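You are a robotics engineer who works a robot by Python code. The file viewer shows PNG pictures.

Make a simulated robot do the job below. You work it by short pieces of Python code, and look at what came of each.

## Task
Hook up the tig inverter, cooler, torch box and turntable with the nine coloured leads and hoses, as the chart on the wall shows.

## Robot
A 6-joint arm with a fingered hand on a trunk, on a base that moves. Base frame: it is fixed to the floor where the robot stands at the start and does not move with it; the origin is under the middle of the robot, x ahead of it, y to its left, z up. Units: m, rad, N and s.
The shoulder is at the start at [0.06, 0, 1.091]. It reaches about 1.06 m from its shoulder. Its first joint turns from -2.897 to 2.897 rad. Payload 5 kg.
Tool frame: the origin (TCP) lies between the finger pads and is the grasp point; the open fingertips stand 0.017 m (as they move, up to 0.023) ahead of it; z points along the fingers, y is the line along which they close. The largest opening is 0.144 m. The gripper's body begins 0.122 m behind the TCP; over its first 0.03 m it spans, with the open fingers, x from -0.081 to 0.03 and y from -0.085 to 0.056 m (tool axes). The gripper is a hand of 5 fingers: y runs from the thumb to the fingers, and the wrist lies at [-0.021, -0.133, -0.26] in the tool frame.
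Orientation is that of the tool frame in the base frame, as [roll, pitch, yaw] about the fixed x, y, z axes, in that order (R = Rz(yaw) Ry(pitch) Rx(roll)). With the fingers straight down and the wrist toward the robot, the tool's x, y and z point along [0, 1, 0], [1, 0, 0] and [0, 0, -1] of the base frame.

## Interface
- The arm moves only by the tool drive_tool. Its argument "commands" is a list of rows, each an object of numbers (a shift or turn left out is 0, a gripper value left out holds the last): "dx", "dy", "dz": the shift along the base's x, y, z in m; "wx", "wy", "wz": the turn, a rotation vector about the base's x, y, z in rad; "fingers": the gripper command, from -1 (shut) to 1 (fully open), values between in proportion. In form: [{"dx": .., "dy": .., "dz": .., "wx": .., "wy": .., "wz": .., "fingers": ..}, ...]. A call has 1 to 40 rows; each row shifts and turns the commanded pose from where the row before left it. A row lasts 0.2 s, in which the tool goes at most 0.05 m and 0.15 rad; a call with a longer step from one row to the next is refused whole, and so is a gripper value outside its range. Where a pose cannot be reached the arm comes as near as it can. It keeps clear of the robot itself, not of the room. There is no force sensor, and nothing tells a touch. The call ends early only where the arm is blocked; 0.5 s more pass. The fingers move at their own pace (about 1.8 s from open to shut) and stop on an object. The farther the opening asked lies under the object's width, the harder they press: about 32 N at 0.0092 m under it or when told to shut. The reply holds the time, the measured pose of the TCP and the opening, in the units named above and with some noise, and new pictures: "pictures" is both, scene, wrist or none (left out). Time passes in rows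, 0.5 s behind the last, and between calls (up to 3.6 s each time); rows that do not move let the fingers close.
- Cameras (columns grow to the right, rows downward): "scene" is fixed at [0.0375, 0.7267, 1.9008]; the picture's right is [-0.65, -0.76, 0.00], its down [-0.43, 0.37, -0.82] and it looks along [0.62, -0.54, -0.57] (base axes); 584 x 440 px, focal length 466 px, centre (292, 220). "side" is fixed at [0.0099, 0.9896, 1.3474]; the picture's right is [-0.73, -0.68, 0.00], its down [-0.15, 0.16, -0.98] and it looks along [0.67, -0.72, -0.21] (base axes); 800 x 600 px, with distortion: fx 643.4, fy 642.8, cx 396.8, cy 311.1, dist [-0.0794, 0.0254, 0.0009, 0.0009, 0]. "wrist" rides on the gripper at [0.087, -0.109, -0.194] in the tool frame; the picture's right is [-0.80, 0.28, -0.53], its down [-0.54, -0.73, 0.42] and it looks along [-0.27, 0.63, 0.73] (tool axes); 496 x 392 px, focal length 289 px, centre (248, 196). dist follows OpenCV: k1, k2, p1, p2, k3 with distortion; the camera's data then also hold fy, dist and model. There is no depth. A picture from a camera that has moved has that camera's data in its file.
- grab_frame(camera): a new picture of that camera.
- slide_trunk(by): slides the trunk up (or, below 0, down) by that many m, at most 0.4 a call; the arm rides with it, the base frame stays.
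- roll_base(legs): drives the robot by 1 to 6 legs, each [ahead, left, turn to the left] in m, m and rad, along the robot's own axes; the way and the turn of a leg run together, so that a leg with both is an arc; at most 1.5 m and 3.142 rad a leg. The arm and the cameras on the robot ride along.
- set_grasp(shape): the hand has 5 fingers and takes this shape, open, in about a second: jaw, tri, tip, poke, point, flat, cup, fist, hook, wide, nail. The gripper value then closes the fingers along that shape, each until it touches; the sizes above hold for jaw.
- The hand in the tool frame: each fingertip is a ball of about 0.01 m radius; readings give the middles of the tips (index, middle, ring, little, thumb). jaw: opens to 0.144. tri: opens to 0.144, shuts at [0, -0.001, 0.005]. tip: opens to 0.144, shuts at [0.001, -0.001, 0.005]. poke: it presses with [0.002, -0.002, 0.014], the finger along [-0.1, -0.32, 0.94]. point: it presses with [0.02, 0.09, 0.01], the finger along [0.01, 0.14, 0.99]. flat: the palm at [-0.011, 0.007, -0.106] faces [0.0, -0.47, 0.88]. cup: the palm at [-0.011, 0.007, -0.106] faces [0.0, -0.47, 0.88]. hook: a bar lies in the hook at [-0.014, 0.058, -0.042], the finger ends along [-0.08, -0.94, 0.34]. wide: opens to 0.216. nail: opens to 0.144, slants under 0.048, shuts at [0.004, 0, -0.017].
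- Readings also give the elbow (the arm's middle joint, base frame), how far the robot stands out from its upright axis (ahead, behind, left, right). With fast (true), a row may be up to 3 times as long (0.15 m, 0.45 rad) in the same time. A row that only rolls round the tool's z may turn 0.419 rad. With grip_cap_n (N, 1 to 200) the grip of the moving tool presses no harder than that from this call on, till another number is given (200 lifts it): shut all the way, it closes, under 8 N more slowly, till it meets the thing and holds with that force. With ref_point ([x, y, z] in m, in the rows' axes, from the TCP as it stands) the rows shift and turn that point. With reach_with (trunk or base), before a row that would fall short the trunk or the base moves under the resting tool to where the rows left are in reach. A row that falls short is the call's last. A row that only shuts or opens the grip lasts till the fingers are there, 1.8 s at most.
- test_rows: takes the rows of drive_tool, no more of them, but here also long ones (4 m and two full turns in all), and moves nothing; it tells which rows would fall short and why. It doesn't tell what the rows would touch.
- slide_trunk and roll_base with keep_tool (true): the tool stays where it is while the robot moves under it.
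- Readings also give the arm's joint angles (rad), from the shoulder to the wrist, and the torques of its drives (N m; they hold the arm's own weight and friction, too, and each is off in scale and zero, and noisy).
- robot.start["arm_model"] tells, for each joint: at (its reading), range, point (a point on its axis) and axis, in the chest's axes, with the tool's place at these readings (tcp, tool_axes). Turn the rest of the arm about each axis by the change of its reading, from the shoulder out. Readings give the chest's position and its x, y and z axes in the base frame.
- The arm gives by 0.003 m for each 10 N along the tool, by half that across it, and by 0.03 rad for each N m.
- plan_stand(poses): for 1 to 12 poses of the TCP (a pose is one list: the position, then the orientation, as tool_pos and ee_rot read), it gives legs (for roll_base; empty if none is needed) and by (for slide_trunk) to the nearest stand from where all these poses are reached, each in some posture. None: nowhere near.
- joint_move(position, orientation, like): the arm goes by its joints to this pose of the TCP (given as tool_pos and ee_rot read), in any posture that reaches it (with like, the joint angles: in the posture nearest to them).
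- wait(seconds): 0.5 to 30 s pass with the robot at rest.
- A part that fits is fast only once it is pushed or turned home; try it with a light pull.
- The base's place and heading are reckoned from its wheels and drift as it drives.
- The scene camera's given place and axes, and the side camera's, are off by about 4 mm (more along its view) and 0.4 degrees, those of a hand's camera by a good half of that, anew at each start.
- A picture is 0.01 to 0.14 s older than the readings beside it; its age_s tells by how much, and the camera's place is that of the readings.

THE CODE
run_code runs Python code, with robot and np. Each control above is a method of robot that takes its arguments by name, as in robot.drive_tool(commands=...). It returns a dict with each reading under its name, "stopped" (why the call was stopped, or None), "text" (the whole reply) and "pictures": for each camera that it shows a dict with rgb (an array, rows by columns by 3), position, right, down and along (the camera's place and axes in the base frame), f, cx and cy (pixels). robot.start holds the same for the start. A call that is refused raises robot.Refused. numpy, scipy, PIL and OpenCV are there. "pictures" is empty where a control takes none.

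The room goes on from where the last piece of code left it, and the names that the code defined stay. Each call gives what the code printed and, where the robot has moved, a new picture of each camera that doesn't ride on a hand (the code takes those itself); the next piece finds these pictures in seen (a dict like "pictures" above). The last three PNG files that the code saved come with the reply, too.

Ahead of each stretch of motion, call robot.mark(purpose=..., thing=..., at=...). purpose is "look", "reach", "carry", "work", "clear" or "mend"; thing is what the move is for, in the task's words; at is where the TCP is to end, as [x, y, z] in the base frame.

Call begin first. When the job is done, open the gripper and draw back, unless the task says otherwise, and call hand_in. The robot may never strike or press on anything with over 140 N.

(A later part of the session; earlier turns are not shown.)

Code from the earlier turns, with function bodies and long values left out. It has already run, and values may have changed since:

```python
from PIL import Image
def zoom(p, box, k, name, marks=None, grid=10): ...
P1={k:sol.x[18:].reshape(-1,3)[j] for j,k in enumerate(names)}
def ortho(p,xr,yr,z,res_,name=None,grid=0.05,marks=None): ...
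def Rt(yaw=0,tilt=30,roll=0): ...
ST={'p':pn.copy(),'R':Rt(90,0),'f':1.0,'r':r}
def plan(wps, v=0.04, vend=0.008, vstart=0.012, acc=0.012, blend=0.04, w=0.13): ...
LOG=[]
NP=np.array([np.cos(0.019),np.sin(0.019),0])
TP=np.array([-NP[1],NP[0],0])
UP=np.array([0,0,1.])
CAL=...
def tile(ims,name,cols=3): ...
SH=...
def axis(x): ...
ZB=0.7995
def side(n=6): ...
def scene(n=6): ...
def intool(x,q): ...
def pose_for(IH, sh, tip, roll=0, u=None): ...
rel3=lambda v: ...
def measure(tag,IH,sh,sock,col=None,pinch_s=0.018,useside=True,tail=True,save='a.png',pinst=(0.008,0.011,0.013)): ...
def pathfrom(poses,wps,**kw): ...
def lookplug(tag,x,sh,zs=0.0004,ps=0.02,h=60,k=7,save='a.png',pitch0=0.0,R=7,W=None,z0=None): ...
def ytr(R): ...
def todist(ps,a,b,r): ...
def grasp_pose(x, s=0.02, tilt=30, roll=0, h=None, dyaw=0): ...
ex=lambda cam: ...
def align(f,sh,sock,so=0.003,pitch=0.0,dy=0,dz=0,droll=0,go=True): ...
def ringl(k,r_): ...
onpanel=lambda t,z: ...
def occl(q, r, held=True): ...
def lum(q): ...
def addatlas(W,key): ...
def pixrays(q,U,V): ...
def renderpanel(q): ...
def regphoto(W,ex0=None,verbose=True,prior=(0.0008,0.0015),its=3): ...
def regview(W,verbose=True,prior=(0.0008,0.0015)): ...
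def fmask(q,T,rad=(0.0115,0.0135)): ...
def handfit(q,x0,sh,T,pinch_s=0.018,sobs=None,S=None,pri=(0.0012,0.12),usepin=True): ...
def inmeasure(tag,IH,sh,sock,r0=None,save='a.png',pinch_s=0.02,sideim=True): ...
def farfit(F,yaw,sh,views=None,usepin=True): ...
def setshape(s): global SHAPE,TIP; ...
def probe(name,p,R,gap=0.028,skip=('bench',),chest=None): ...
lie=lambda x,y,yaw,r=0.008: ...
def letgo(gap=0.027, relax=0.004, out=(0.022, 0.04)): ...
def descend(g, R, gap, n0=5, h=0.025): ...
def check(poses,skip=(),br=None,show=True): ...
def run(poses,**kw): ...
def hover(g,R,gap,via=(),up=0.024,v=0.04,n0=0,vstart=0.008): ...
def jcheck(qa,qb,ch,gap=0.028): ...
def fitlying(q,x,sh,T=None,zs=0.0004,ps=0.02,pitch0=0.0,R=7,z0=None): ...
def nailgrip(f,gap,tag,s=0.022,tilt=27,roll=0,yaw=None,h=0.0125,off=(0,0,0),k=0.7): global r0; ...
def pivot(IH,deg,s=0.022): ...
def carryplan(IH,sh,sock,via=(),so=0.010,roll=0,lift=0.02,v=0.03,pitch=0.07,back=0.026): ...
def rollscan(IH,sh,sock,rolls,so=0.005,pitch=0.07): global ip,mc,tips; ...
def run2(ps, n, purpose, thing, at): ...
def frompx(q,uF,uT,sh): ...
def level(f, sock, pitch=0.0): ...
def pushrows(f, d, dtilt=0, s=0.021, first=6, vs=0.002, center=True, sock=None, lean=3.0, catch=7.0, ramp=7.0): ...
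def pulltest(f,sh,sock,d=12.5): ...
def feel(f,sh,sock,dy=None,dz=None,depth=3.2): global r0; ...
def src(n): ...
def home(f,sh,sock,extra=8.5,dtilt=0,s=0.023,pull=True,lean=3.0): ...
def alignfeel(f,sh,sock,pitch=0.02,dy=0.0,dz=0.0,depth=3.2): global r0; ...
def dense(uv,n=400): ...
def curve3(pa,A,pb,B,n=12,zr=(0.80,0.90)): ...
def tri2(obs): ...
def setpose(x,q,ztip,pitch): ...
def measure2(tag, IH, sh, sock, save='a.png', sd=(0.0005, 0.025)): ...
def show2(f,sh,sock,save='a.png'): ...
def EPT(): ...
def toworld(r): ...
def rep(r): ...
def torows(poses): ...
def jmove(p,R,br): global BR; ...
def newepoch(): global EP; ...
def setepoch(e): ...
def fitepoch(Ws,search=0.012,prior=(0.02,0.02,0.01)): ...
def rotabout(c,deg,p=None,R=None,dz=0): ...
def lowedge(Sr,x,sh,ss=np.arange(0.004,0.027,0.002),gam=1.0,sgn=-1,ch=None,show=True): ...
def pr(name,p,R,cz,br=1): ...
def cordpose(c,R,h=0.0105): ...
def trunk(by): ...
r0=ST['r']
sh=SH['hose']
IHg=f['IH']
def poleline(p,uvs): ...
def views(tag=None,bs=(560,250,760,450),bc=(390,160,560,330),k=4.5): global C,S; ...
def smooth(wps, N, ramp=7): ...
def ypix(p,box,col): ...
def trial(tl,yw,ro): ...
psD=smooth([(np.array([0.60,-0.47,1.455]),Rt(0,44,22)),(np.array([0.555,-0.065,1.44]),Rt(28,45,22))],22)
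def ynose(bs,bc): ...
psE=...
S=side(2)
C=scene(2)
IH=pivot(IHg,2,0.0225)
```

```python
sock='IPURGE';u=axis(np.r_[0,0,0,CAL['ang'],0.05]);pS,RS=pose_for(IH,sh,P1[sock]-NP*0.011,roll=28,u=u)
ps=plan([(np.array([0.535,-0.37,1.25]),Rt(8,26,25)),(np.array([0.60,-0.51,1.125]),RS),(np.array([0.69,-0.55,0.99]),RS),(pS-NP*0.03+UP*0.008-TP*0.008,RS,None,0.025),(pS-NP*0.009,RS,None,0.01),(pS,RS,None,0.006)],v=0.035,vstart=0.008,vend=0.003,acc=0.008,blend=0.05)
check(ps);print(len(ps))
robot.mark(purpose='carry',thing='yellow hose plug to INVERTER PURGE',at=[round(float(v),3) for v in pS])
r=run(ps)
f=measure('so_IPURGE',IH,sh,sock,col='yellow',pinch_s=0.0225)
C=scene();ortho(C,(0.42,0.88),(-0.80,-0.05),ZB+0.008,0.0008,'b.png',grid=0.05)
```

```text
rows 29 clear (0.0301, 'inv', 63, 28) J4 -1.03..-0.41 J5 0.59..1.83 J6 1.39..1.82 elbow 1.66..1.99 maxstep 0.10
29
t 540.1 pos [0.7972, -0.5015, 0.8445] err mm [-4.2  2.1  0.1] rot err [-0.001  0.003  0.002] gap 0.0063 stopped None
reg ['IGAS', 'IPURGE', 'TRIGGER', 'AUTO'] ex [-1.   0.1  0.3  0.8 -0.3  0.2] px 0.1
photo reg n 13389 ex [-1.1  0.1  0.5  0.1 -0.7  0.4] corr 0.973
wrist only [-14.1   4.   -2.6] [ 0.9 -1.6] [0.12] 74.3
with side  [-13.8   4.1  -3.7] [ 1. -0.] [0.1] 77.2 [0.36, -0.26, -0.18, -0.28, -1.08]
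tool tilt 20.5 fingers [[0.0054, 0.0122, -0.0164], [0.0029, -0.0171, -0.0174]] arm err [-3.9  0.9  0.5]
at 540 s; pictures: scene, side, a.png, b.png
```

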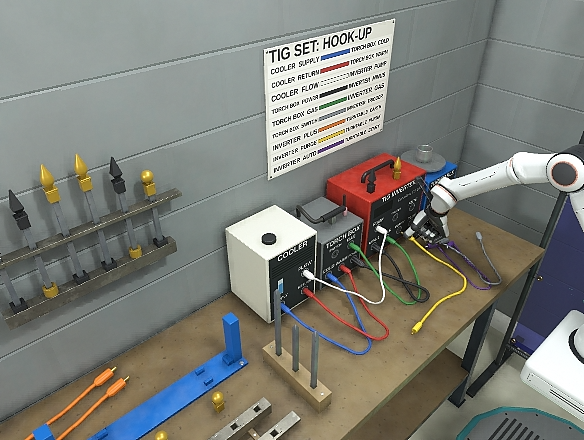

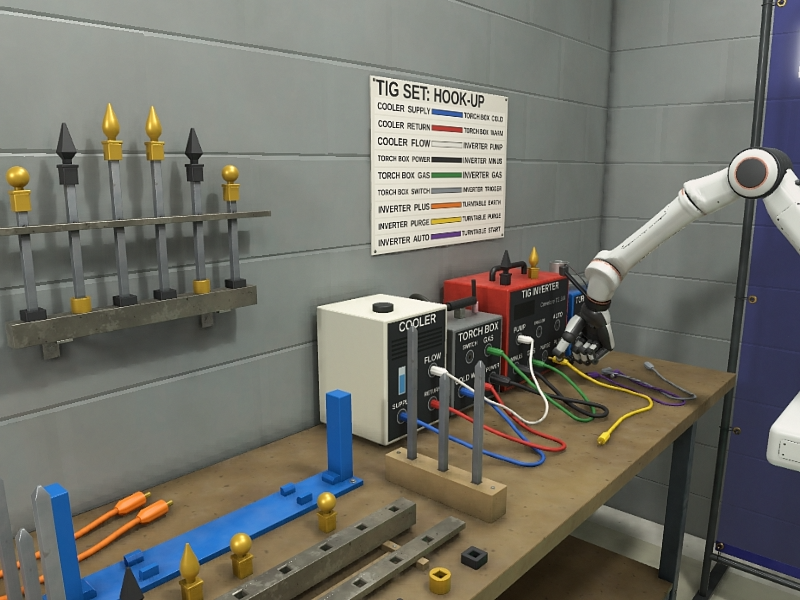

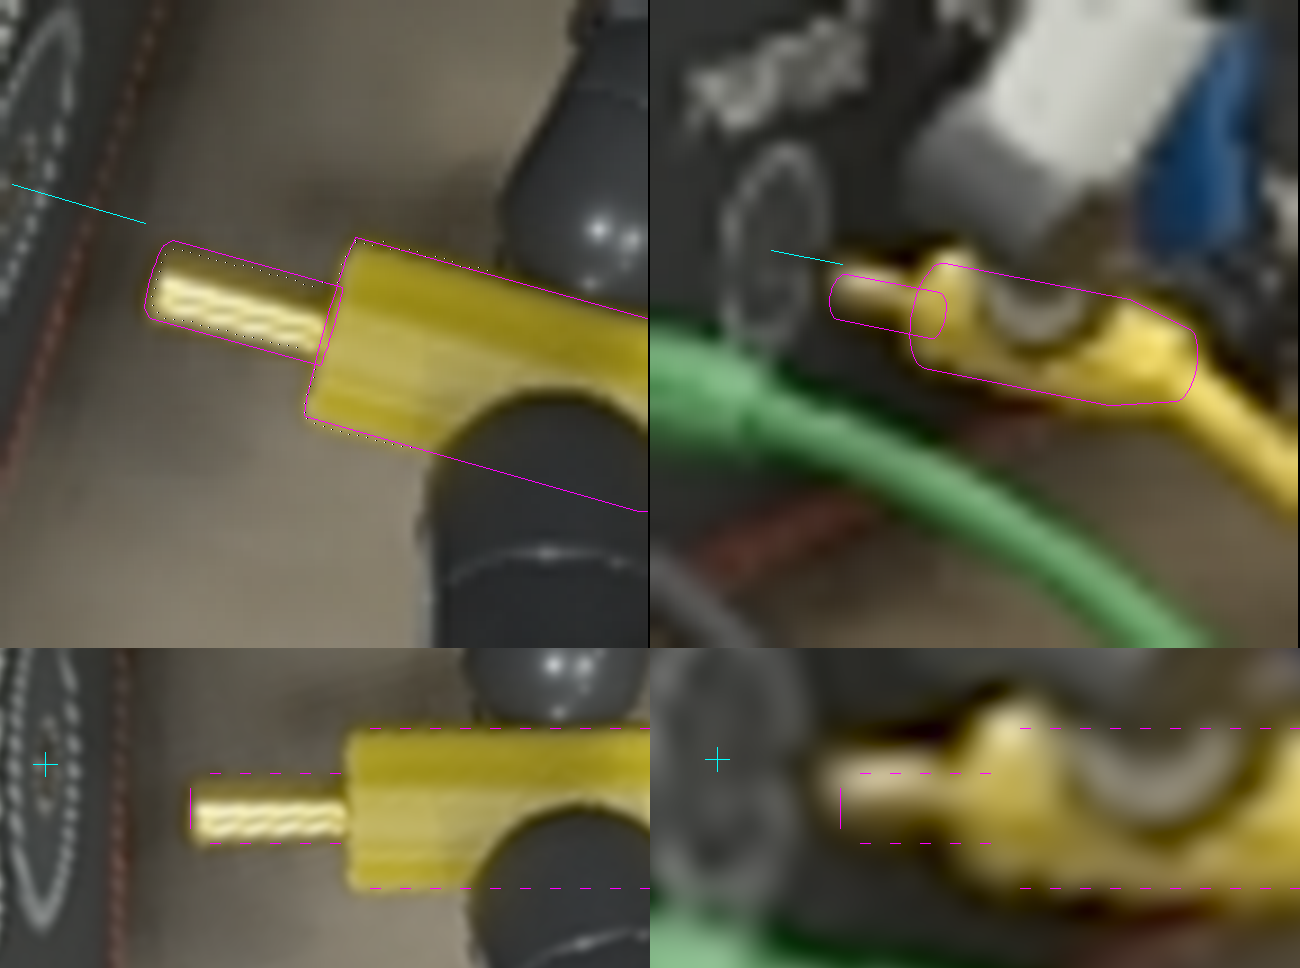

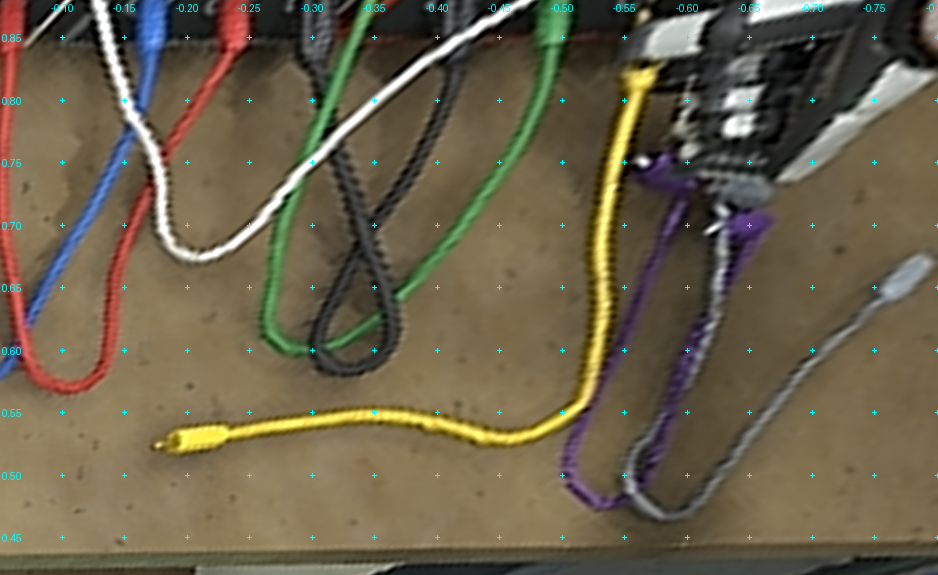

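```python
def reposed(f,sh,ztip,pitch,sock):
    x2=setpose(f['x'],f['q'],P1[sock][2]+ztip*1e-3,np.radians(pitch));g_=dict(f);g_['x']=x2;g_['tip']=x2[:3]+axis(x2)*sh['lp'];g_['IH']=intool(x2,f['q']);print('tip',rel3(g_['tip']-P1[sock]),np.degrees(x2[3:]-[CAL['ang'],0]).round(1));return g_
lowedge(f['S'],f['x'],sh,ch=[0.5,0.5,0]);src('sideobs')
f2=reposed(f,sh,-3.0,1.0,sock)
r=align(f2,sh,sock,so=0.003,pitch=0.02)
f=measure('al_IPURGE',f2['IH'],sh,sock,col='yellow',pinch_s=0.0225);lowedge(f['S'],f['x'],sh,ch=[0.5,0.5,0])
```

```text
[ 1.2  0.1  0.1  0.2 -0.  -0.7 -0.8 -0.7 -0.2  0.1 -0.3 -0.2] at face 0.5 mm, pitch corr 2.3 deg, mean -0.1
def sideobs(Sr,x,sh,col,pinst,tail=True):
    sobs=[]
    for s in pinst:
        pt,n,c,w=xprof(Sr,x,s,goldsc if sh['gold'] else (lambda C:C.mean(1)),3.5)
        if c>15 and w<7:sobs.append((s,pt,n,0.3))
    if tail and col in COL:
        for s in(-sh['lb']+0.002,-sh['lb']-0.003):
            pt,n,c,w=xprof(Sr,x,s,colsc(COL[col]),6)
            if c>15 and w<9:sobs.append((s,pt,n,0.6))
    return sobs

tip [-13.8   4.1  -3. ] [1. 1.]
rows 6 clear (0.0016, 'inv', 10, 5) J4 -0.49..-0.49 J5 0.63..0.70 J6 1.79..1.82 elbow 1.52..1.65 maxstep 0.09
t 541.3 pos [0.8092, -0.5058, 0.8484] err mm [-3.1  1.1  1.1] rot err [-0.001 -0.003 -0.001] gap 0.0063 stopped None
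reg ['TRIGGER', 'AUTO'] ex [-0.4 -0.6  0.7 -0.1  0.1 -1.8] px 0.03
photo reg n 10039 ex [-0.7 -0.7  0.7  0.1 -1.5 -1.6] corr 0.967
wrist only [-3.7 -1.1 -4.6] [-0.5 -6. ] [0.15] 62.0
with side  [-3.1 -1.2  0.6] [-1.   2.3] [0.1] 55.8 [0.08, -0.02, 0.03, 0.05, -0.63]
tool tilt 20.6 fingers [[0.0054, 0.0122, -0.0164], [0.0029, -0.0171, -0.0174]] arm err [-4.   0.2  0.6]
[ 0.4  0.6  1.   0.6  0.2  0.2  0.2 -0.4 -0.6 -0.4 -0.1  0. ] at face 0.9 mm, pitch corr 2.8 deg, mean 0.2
at 541 s; pictures: scene, side, a.png
```

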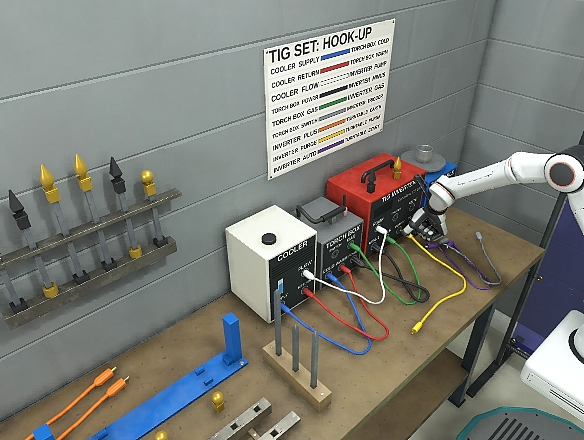

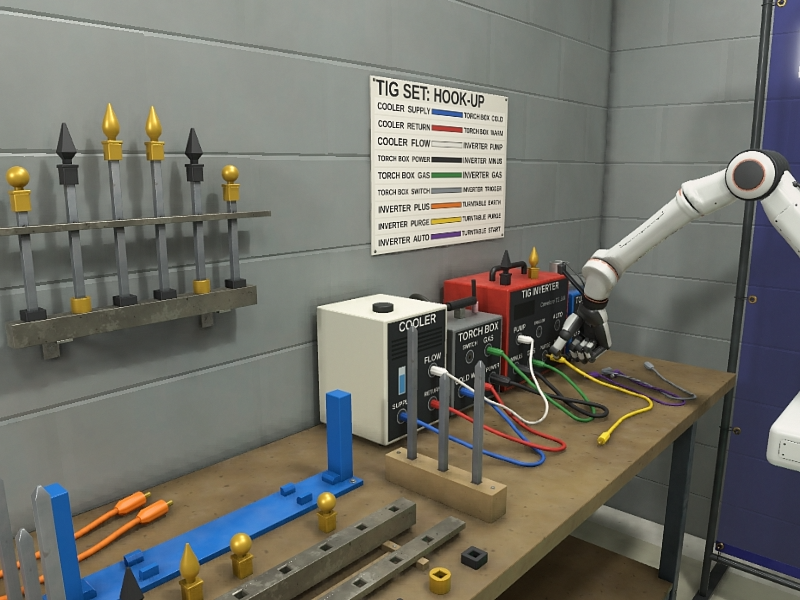

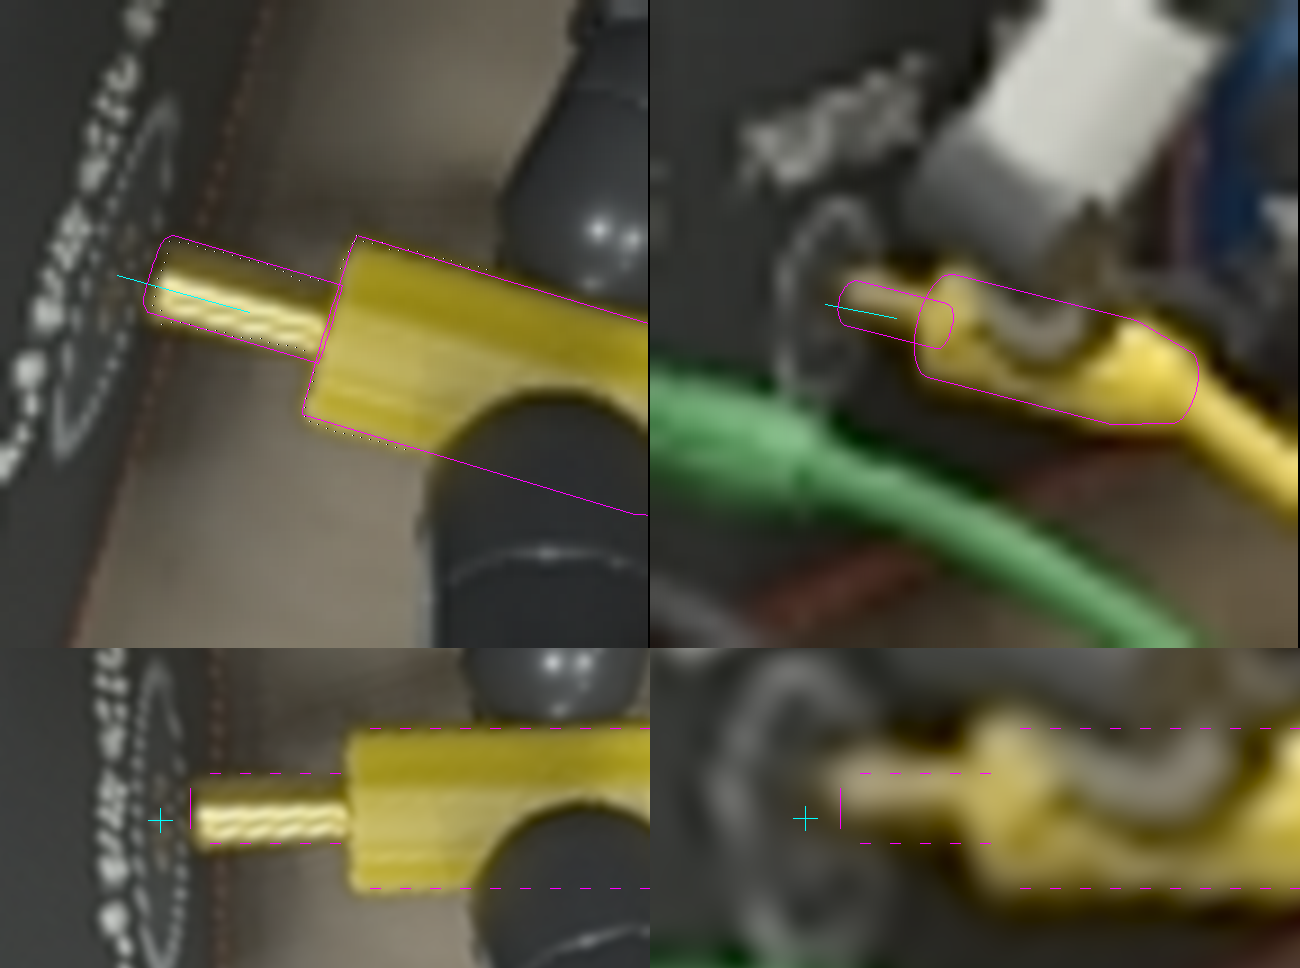

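```python
robot.mark(purpose='work',thing='yellow hose plug into INVERTER PURGE',at=[round(float(v),3) for v in ST['p']+NP*0.019])
f=feel(f,sh,sock,dy=0.9,dz=-1.0,depth=4.0)
```

```text
t 542.5 pos [0.8156, -0.5052, 0.8467] err mm [-3.8  0.7  0.4] rot err [-0.001 -0.003 -0.001] gap 0.0063 stopped None
reg ['TRIGGER', 'AUTO'] ex [-0.1  0.1 -0.9  0.3  0.1 -1.3] px 0.02
photo reg n 8191 ex [-0.4  0.1 -0.6  0.7 -1.3 -1.7] corr 0.962
face-socket [-12.6   0.1  -1.3] tip [ 3.4  0.  -1.3] face if no slip [-12.4   0.1  -1.3] [-0.2  0.1] [0.19]
fingers [[0.0054, 0.0122, -0.0164], [0.0029, -0.0171, -0.0174]] arm err [-4.4  0.3  0.4] force [-0.1 -0.1 -2.1]
at 543 s; pictures: scene, side, a.png
```

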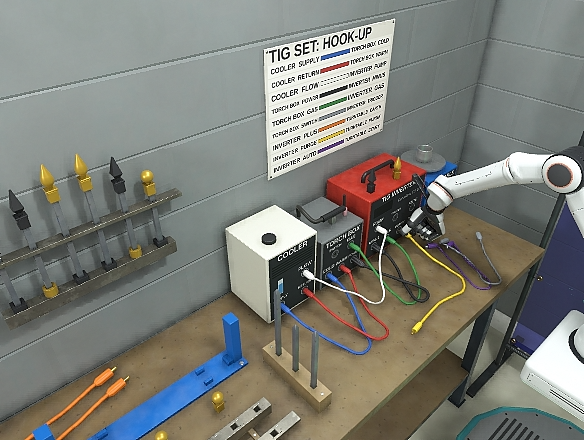

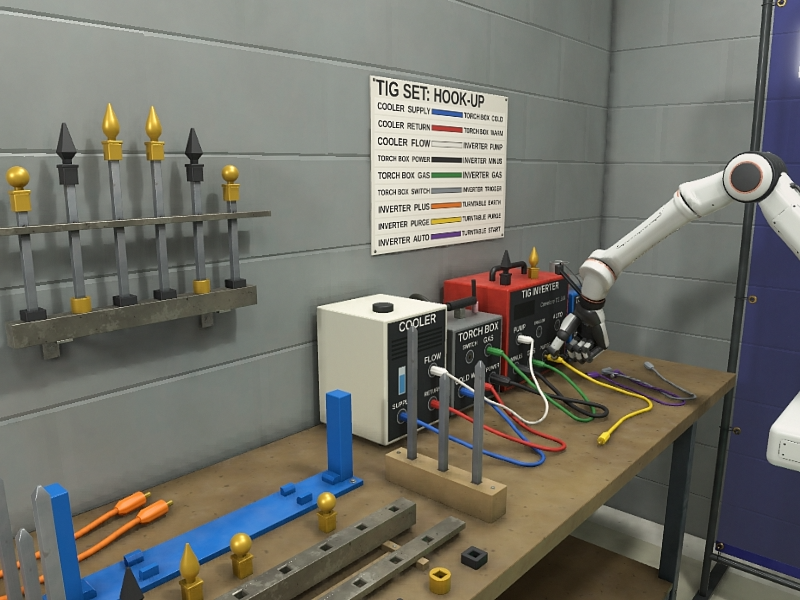

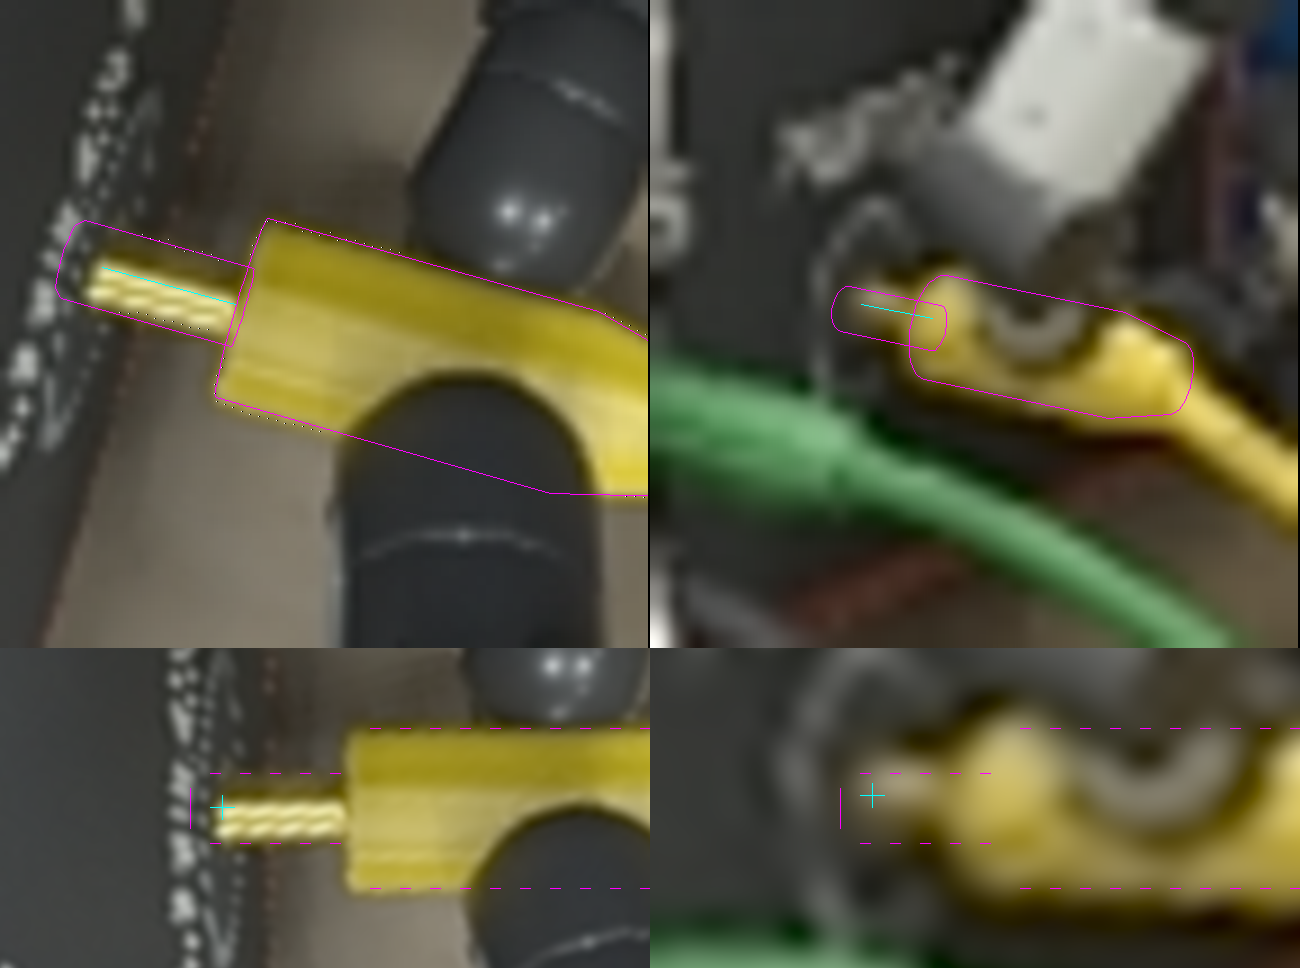

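```python
def home(f,sh,sock,extra=8.5,dtilt=0,s=0.023,pull=True,lean=3.0):
    dist=-(f['x'][:3]-P1[sock])@NP*1e3;e0=max(0.0,-(np.array(r0['tool_pos'])-f.get('p_r0',ST['p_r0']))@NP*1e3)
    ps=pushrows(f,dist+extra,dtilt,sock=sock,s=s,lean=lean);print('push',rel3(ps[-1][0]-ST['p']),'standing lag',round(e0,1))
    r=run(ps);f=inmeasure('t2_'+sock,f['IH'],sh,sock,r0,save='b.png');e=-(np.array(r['tool_pos'])-ST['p'])@NP*1e3
    if pull and (f['x'][:3]-P1[sock])@NP>-0.0011: f=pulltest(f,sh,sock,min(12.0,e-0.8*e0+4.0))
    return f
ST['p_r0']=[W_ for W_ in LOG if W_['tag']=='al_IPURGE'][-1]['cmd'][0]
_feel0=feel;_alignfeel0=alignfeel
def feel(*a,**k):
    ST['p_r0']=ST['p'].copy();return _feel0(*a,**k)
def alignfeel(*a,**k):
    ST['p_r0']=ST['p'].copy();return _alignfeel0(*a,**k)
f=home(level(f,sock,0.02),sh,sock,s=0.0225,extra=8,lean=2.5)
```

```text
push [20.7  2.1  2.1] standing lag 3.1
t 545.1 pos [0.8313, -0.5032, 0.8493] err mm [-8.7  0.3  0.9] rot err [-0.001 -0.001 -0.001] gap 0.0067 stopped None
photo reg n 1737 ex [-0.1 -0.4 -1.2 -0.3 -0.4 -1.2] corr 0.907
face-socket [-0.2  0.8  2. ] tip [15.8  0.4  2. ] face if no slip [4.  1.5 1.9] [-1.2  0.2] [0.12]
fingers [[0.0047, 0.0123, -0.0146], [-0.0012, -0.0164, -0.0195]] arm err [-8.5 -0.3  0.5] force [-10.5  -1.1  -1.5]
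t 546.0 pos [0.8309, -0.5034, 0.8483] err mm [1.1 2.5 1.4] rot err [-0.003 -0.009  0.003] gap 0.0061 stopped None
photo reg n 2601 ex [-0.6  0.5 -0.3 -0.4  0.2 -1. ] corr 0.922
face-socket [-0.1  0.9  1.8] tip [15.9  0.4  1.8] face if no slip [-1.4  0.9  1.7] [-1.7 -0.3] [0.13]
fingers [[0.0047, 0.0123, -0.0146], [0.0008, -0.0164, -0.0174]] arm err [0.5 1.9 1.7] force [ 7.8  1.7 -0.4]
at 546 s; pictures: scene, side, b.png, a.png
```

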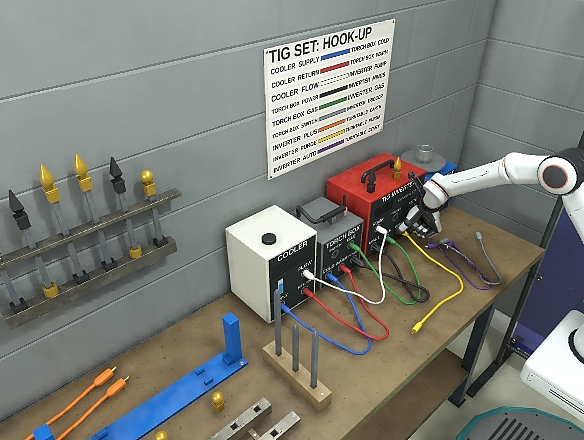

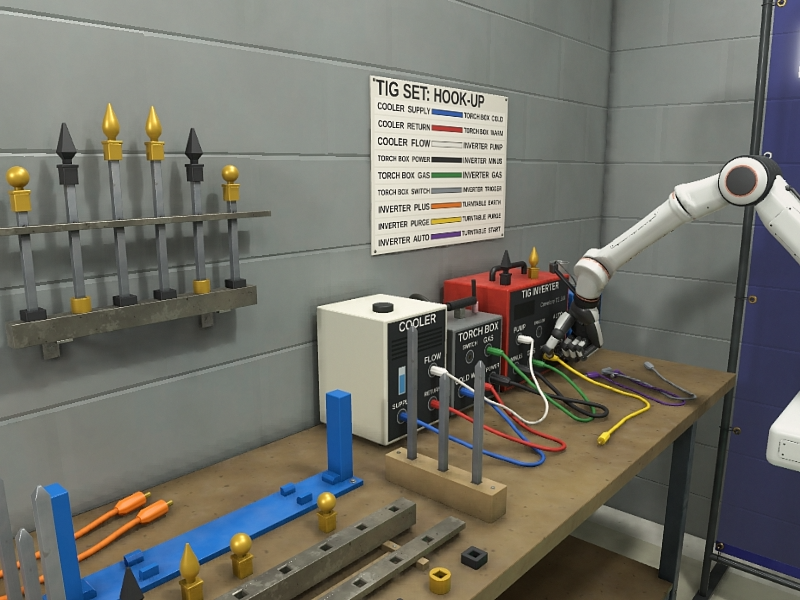

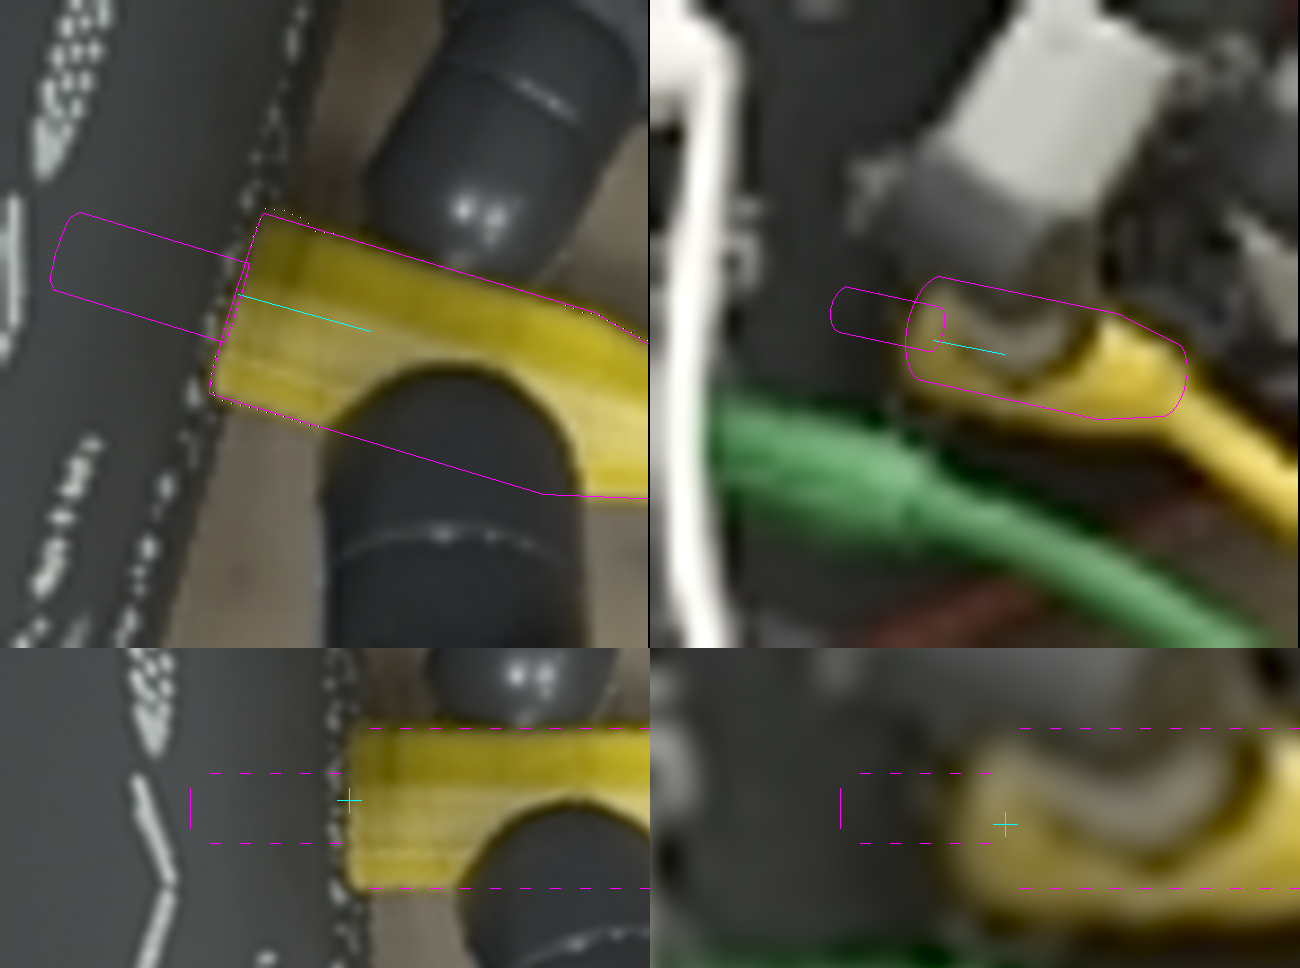

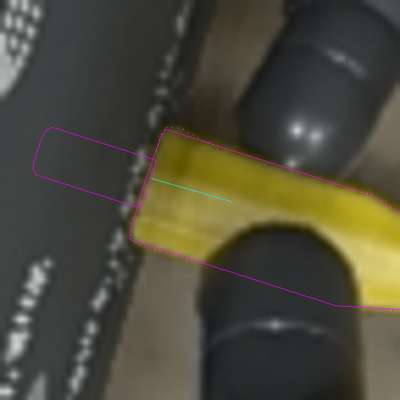

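```python
S=side(16);C=scene(16)
zoom(S,(575,350,705,420),9,'a.png',grid=0);zoom(C,(415,220,515,300),11,'b.png',grid=0)
ortho(C,(0.42,0.82),(-0.85,-0.42),ZB+0.008,0.0005,'c.png',grid=0.05)
```

```text
at 546 s; pictures: a.png, b.png, c.png
```

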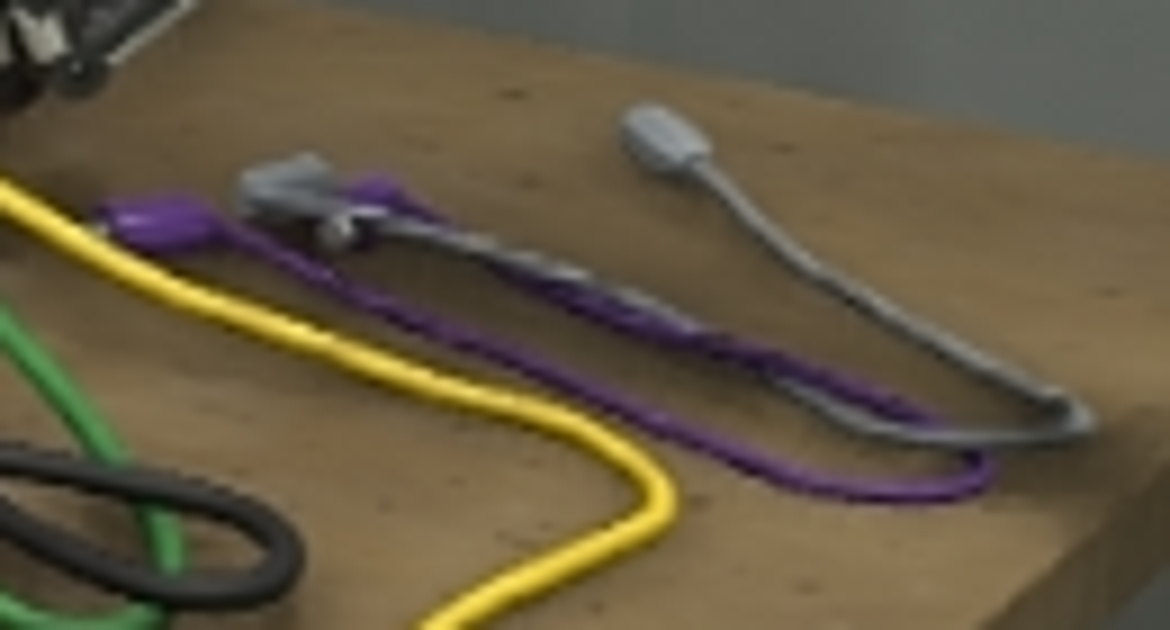

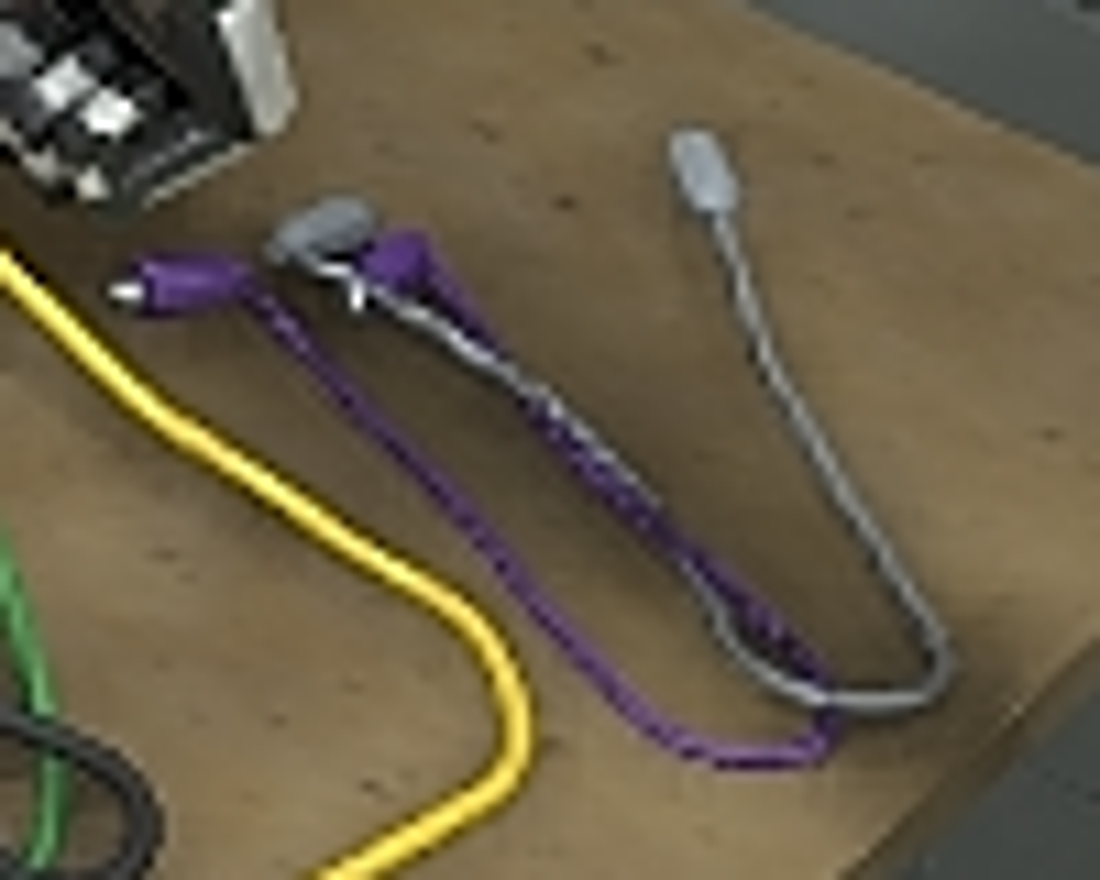

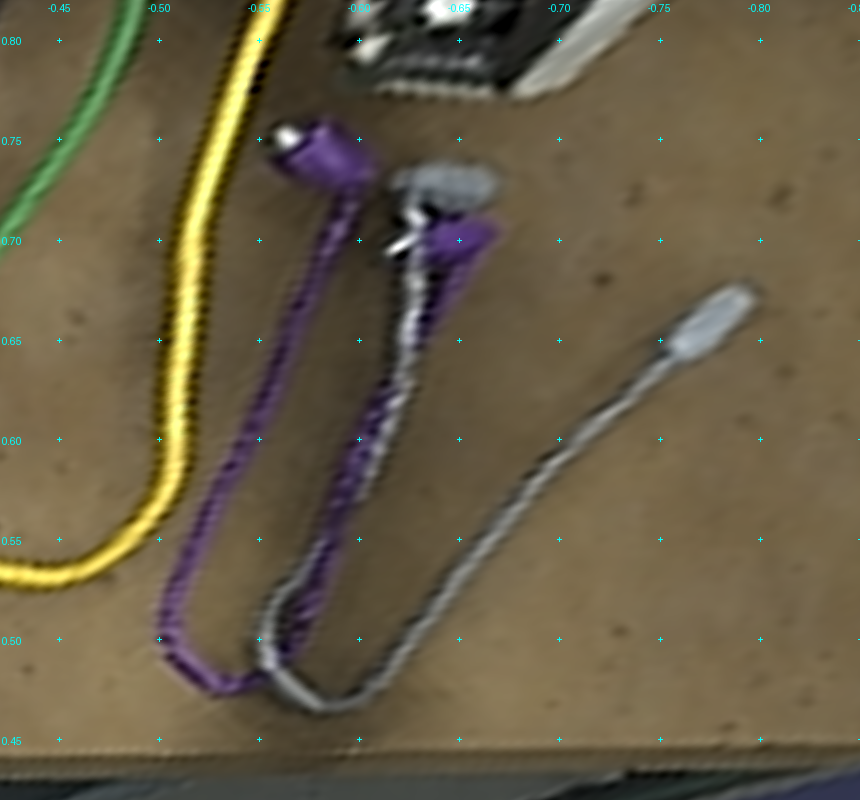

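```python
sh=SH['sig']
fg2=farfit((0.672,-0.79),-50,sh,usepin=False);tile(fg2['ims'],'a.png')
g,R=grasp_pose(fg2['x'],s=0.0205,tilt=25,h=0.0105)
ps,a,b=letgo(gap=0.026,relax=0.004)
ps=pathfrom(ps,[a,b],v=0.03,vstart=0.006,vend=0.02)
sv=dict(ST);ST['p'],ST['R'],ST['f']=ps[-1][0].copy(),ps[-1][1].copy(),ps[-1][2]
ps2=hover(g,R,0.03,via=[(np.array([0.72,-0.62,0.93]),Rt(-22,25,14),0.03)],vstart=0.02);ST.update(sv)
check(ps+ps2);print(len(ps),len(ps2),g,ytr(R),robot.test_rows(commands=torows(ps+ps2))['text'][:100])
```

```text
[ 0.672  -0.79    0.8092 -0.8727  0.    ] yaw -50.0 [0.29, 0.39]
rows 18 clear (0.0029, 'inv', 10, 1) J4 -1.25..-0.47 J5 0.68..1.30 J6 1.75..2.52 elbow 1.53..1.81 maxstep 0.15
6 12 [ 0.6619 -0.7764  0.7961] [-50.  25.  -0.] every row is in reach
fingertips at the last pose, as now bent (base frame): [[0.647, -0.777, 0.836]
at 546 s; pictures: scene, side, a.png
```

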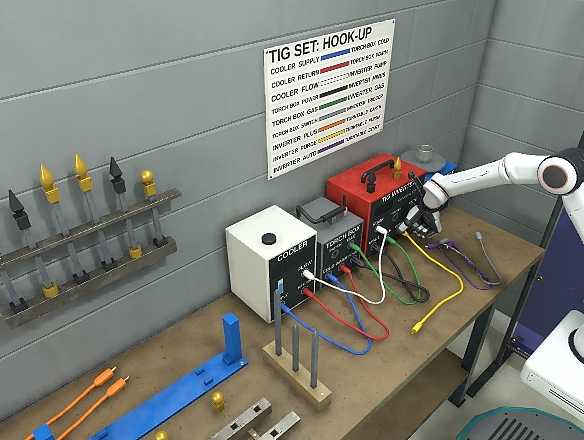

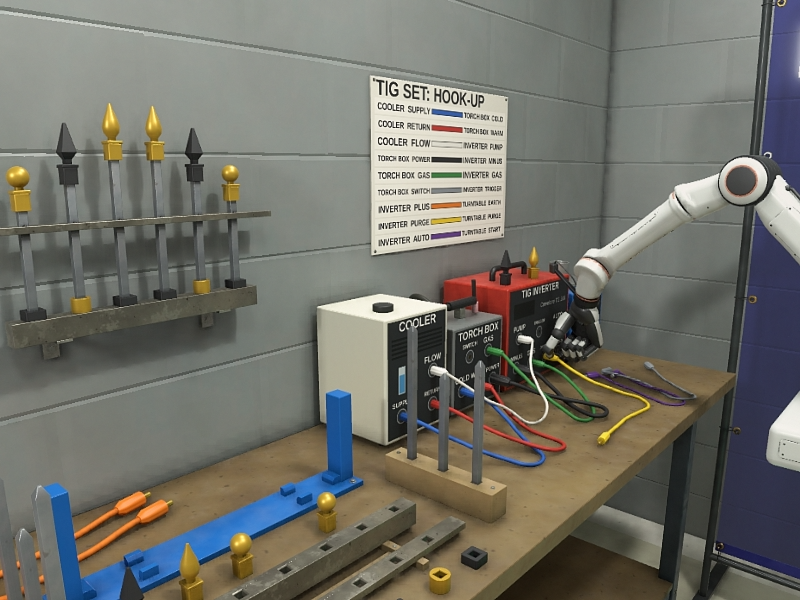

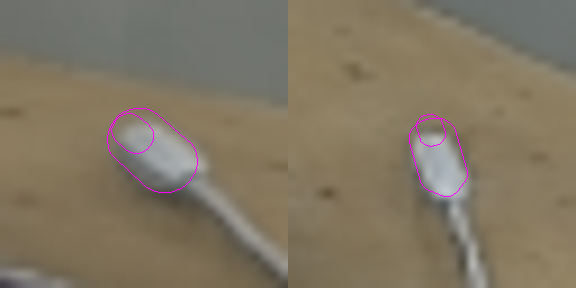

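```python
robot.mark(purpose='clear',thing='yellow hose plug in INVERTER PURGE',at=[round(float(v),3) for v in ps[-1][0]])
r=run2(ps+ps2,len(ps),'reach','grey lead, free plug',g)
f=lookplug('hov_gr2',fg2['x'],sh,h=70,k=6,R=12)
Image.fromarray(f['W']['rgb']).resize((992,784),Image.BICUBIC).save('b.png')
```

```text
t 548.4 pos [0.7921, -0.5184, 0.879] err mm [-3.   4.1 -0.3] rot err [-0.002 -0.003 -0.002] gap 0.0269 stopped None
t 551.6 pos [0.6561, -0.7757, 0.8221] err mm [-4.5 -0.8  2. ] rot err [-0.002  0.008  0.002] gap 0.0283 stopped None
plug [ 0.6659 -0.7798  0.8094 -0.8207 -0.0112] yaw -47.0 moved [-6.1 10.2  0.2] [0.2] arm err [-5.3  0.2  1.6]
at 552 s; pictures: scene, side, a.png, b.png
```

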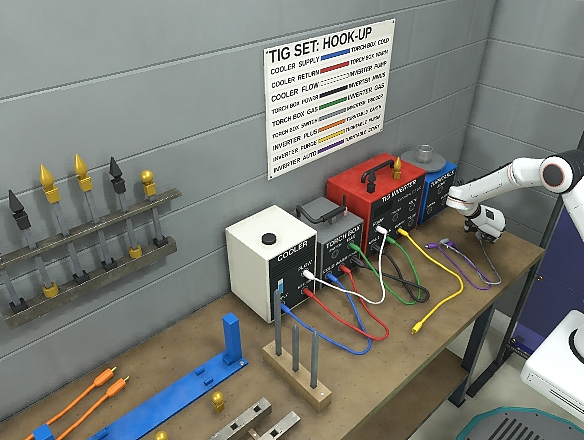

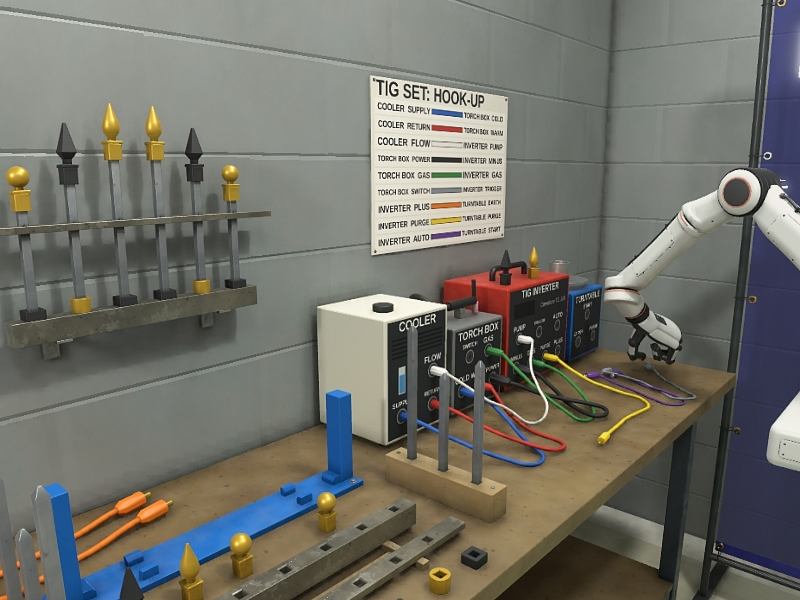

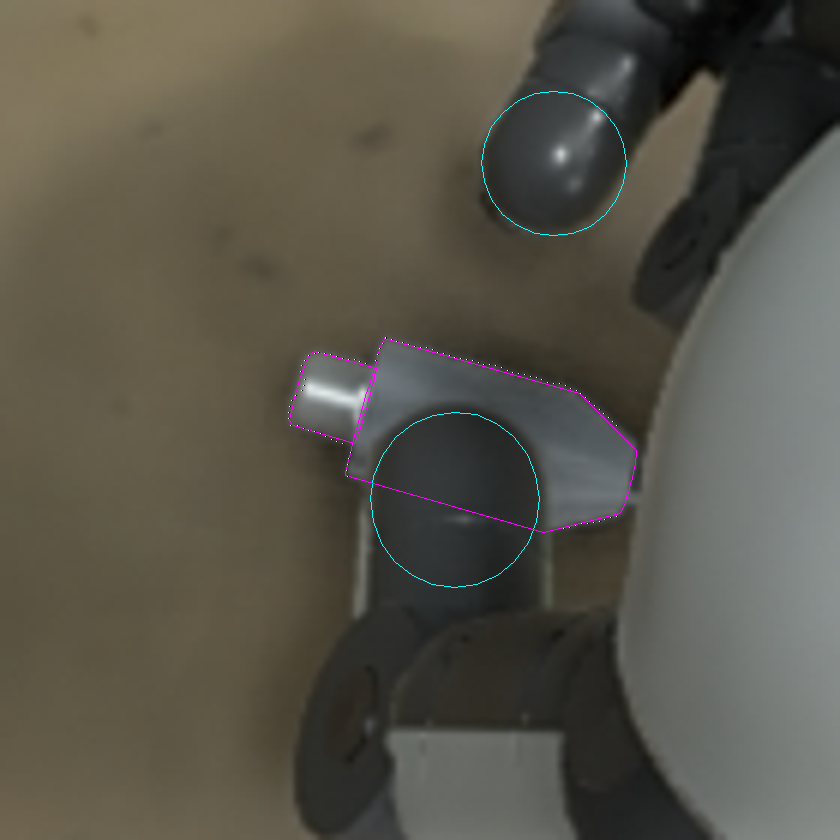

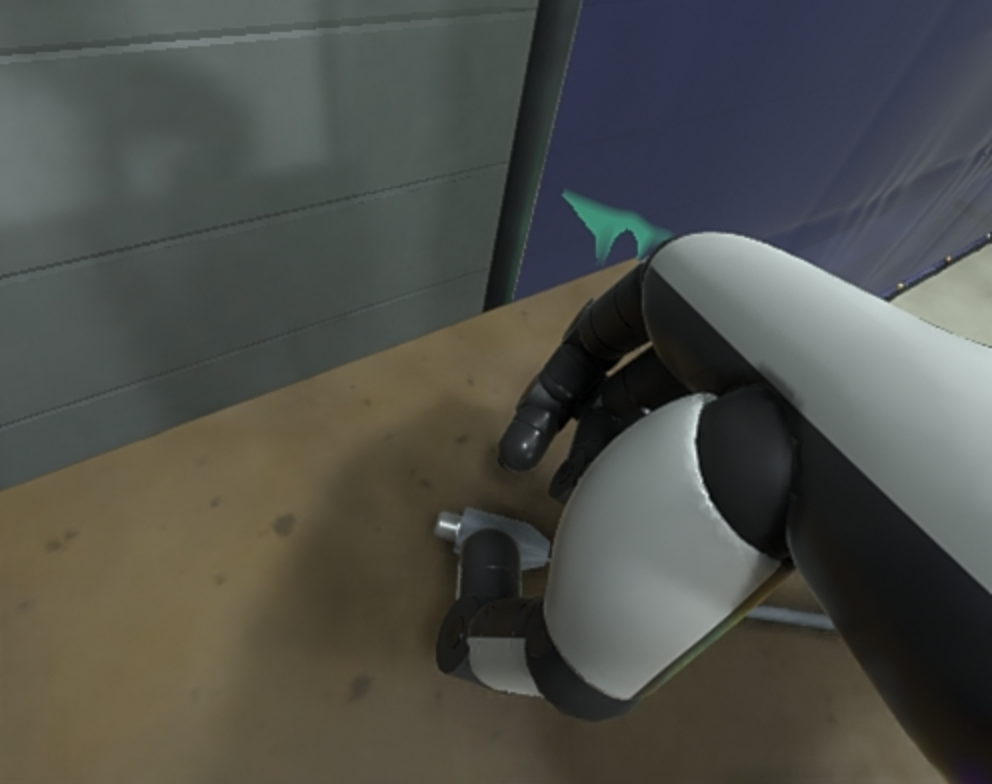

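```python
dofs=np.array([-0.0033,0.0012,0.0005]);ST['p']=ST['p']+dofs;f['err']=f['err']-dofs
f=nailgrip(f,0.03,'grip_gr2',s=0.0205,tilt=25,roll=0,yaw=-47.0,h=0.0105)
IHg=f['IH']
```

```text
rows 5 clear (0.0958, 'turn', 64, 4) J4 -1.28..-1.26 J5 1.19..1.23 J6 2.56..2.60 elbow 1.61..1.64 maxstep 0.03
t 553.6 pos [0.6559, -0.767, 0.7949] err mm [-0.6 -0.9  2. ] rot err [-0.001 -0.     0.003] gap 0.0189 stopped None
tips [[0.0044, 0.0176, -0.0169], [0.003, -0.0214, -0.0184]] force [0.4 1.3 3.5]
plug [ 0.6699 -0.7785  0.8107 -0.8225 -0.0208] yaw -47.1 moved [4.  1.3 1.4] [0.14] arm err [ 1.  -1.   2.2]
tips over bench mm [12.7 13.5]
IH [21.8 -1.3 -7. ] [0.896 0.005 0.444]
at 554 s; pictures: scene, side, a.png
```

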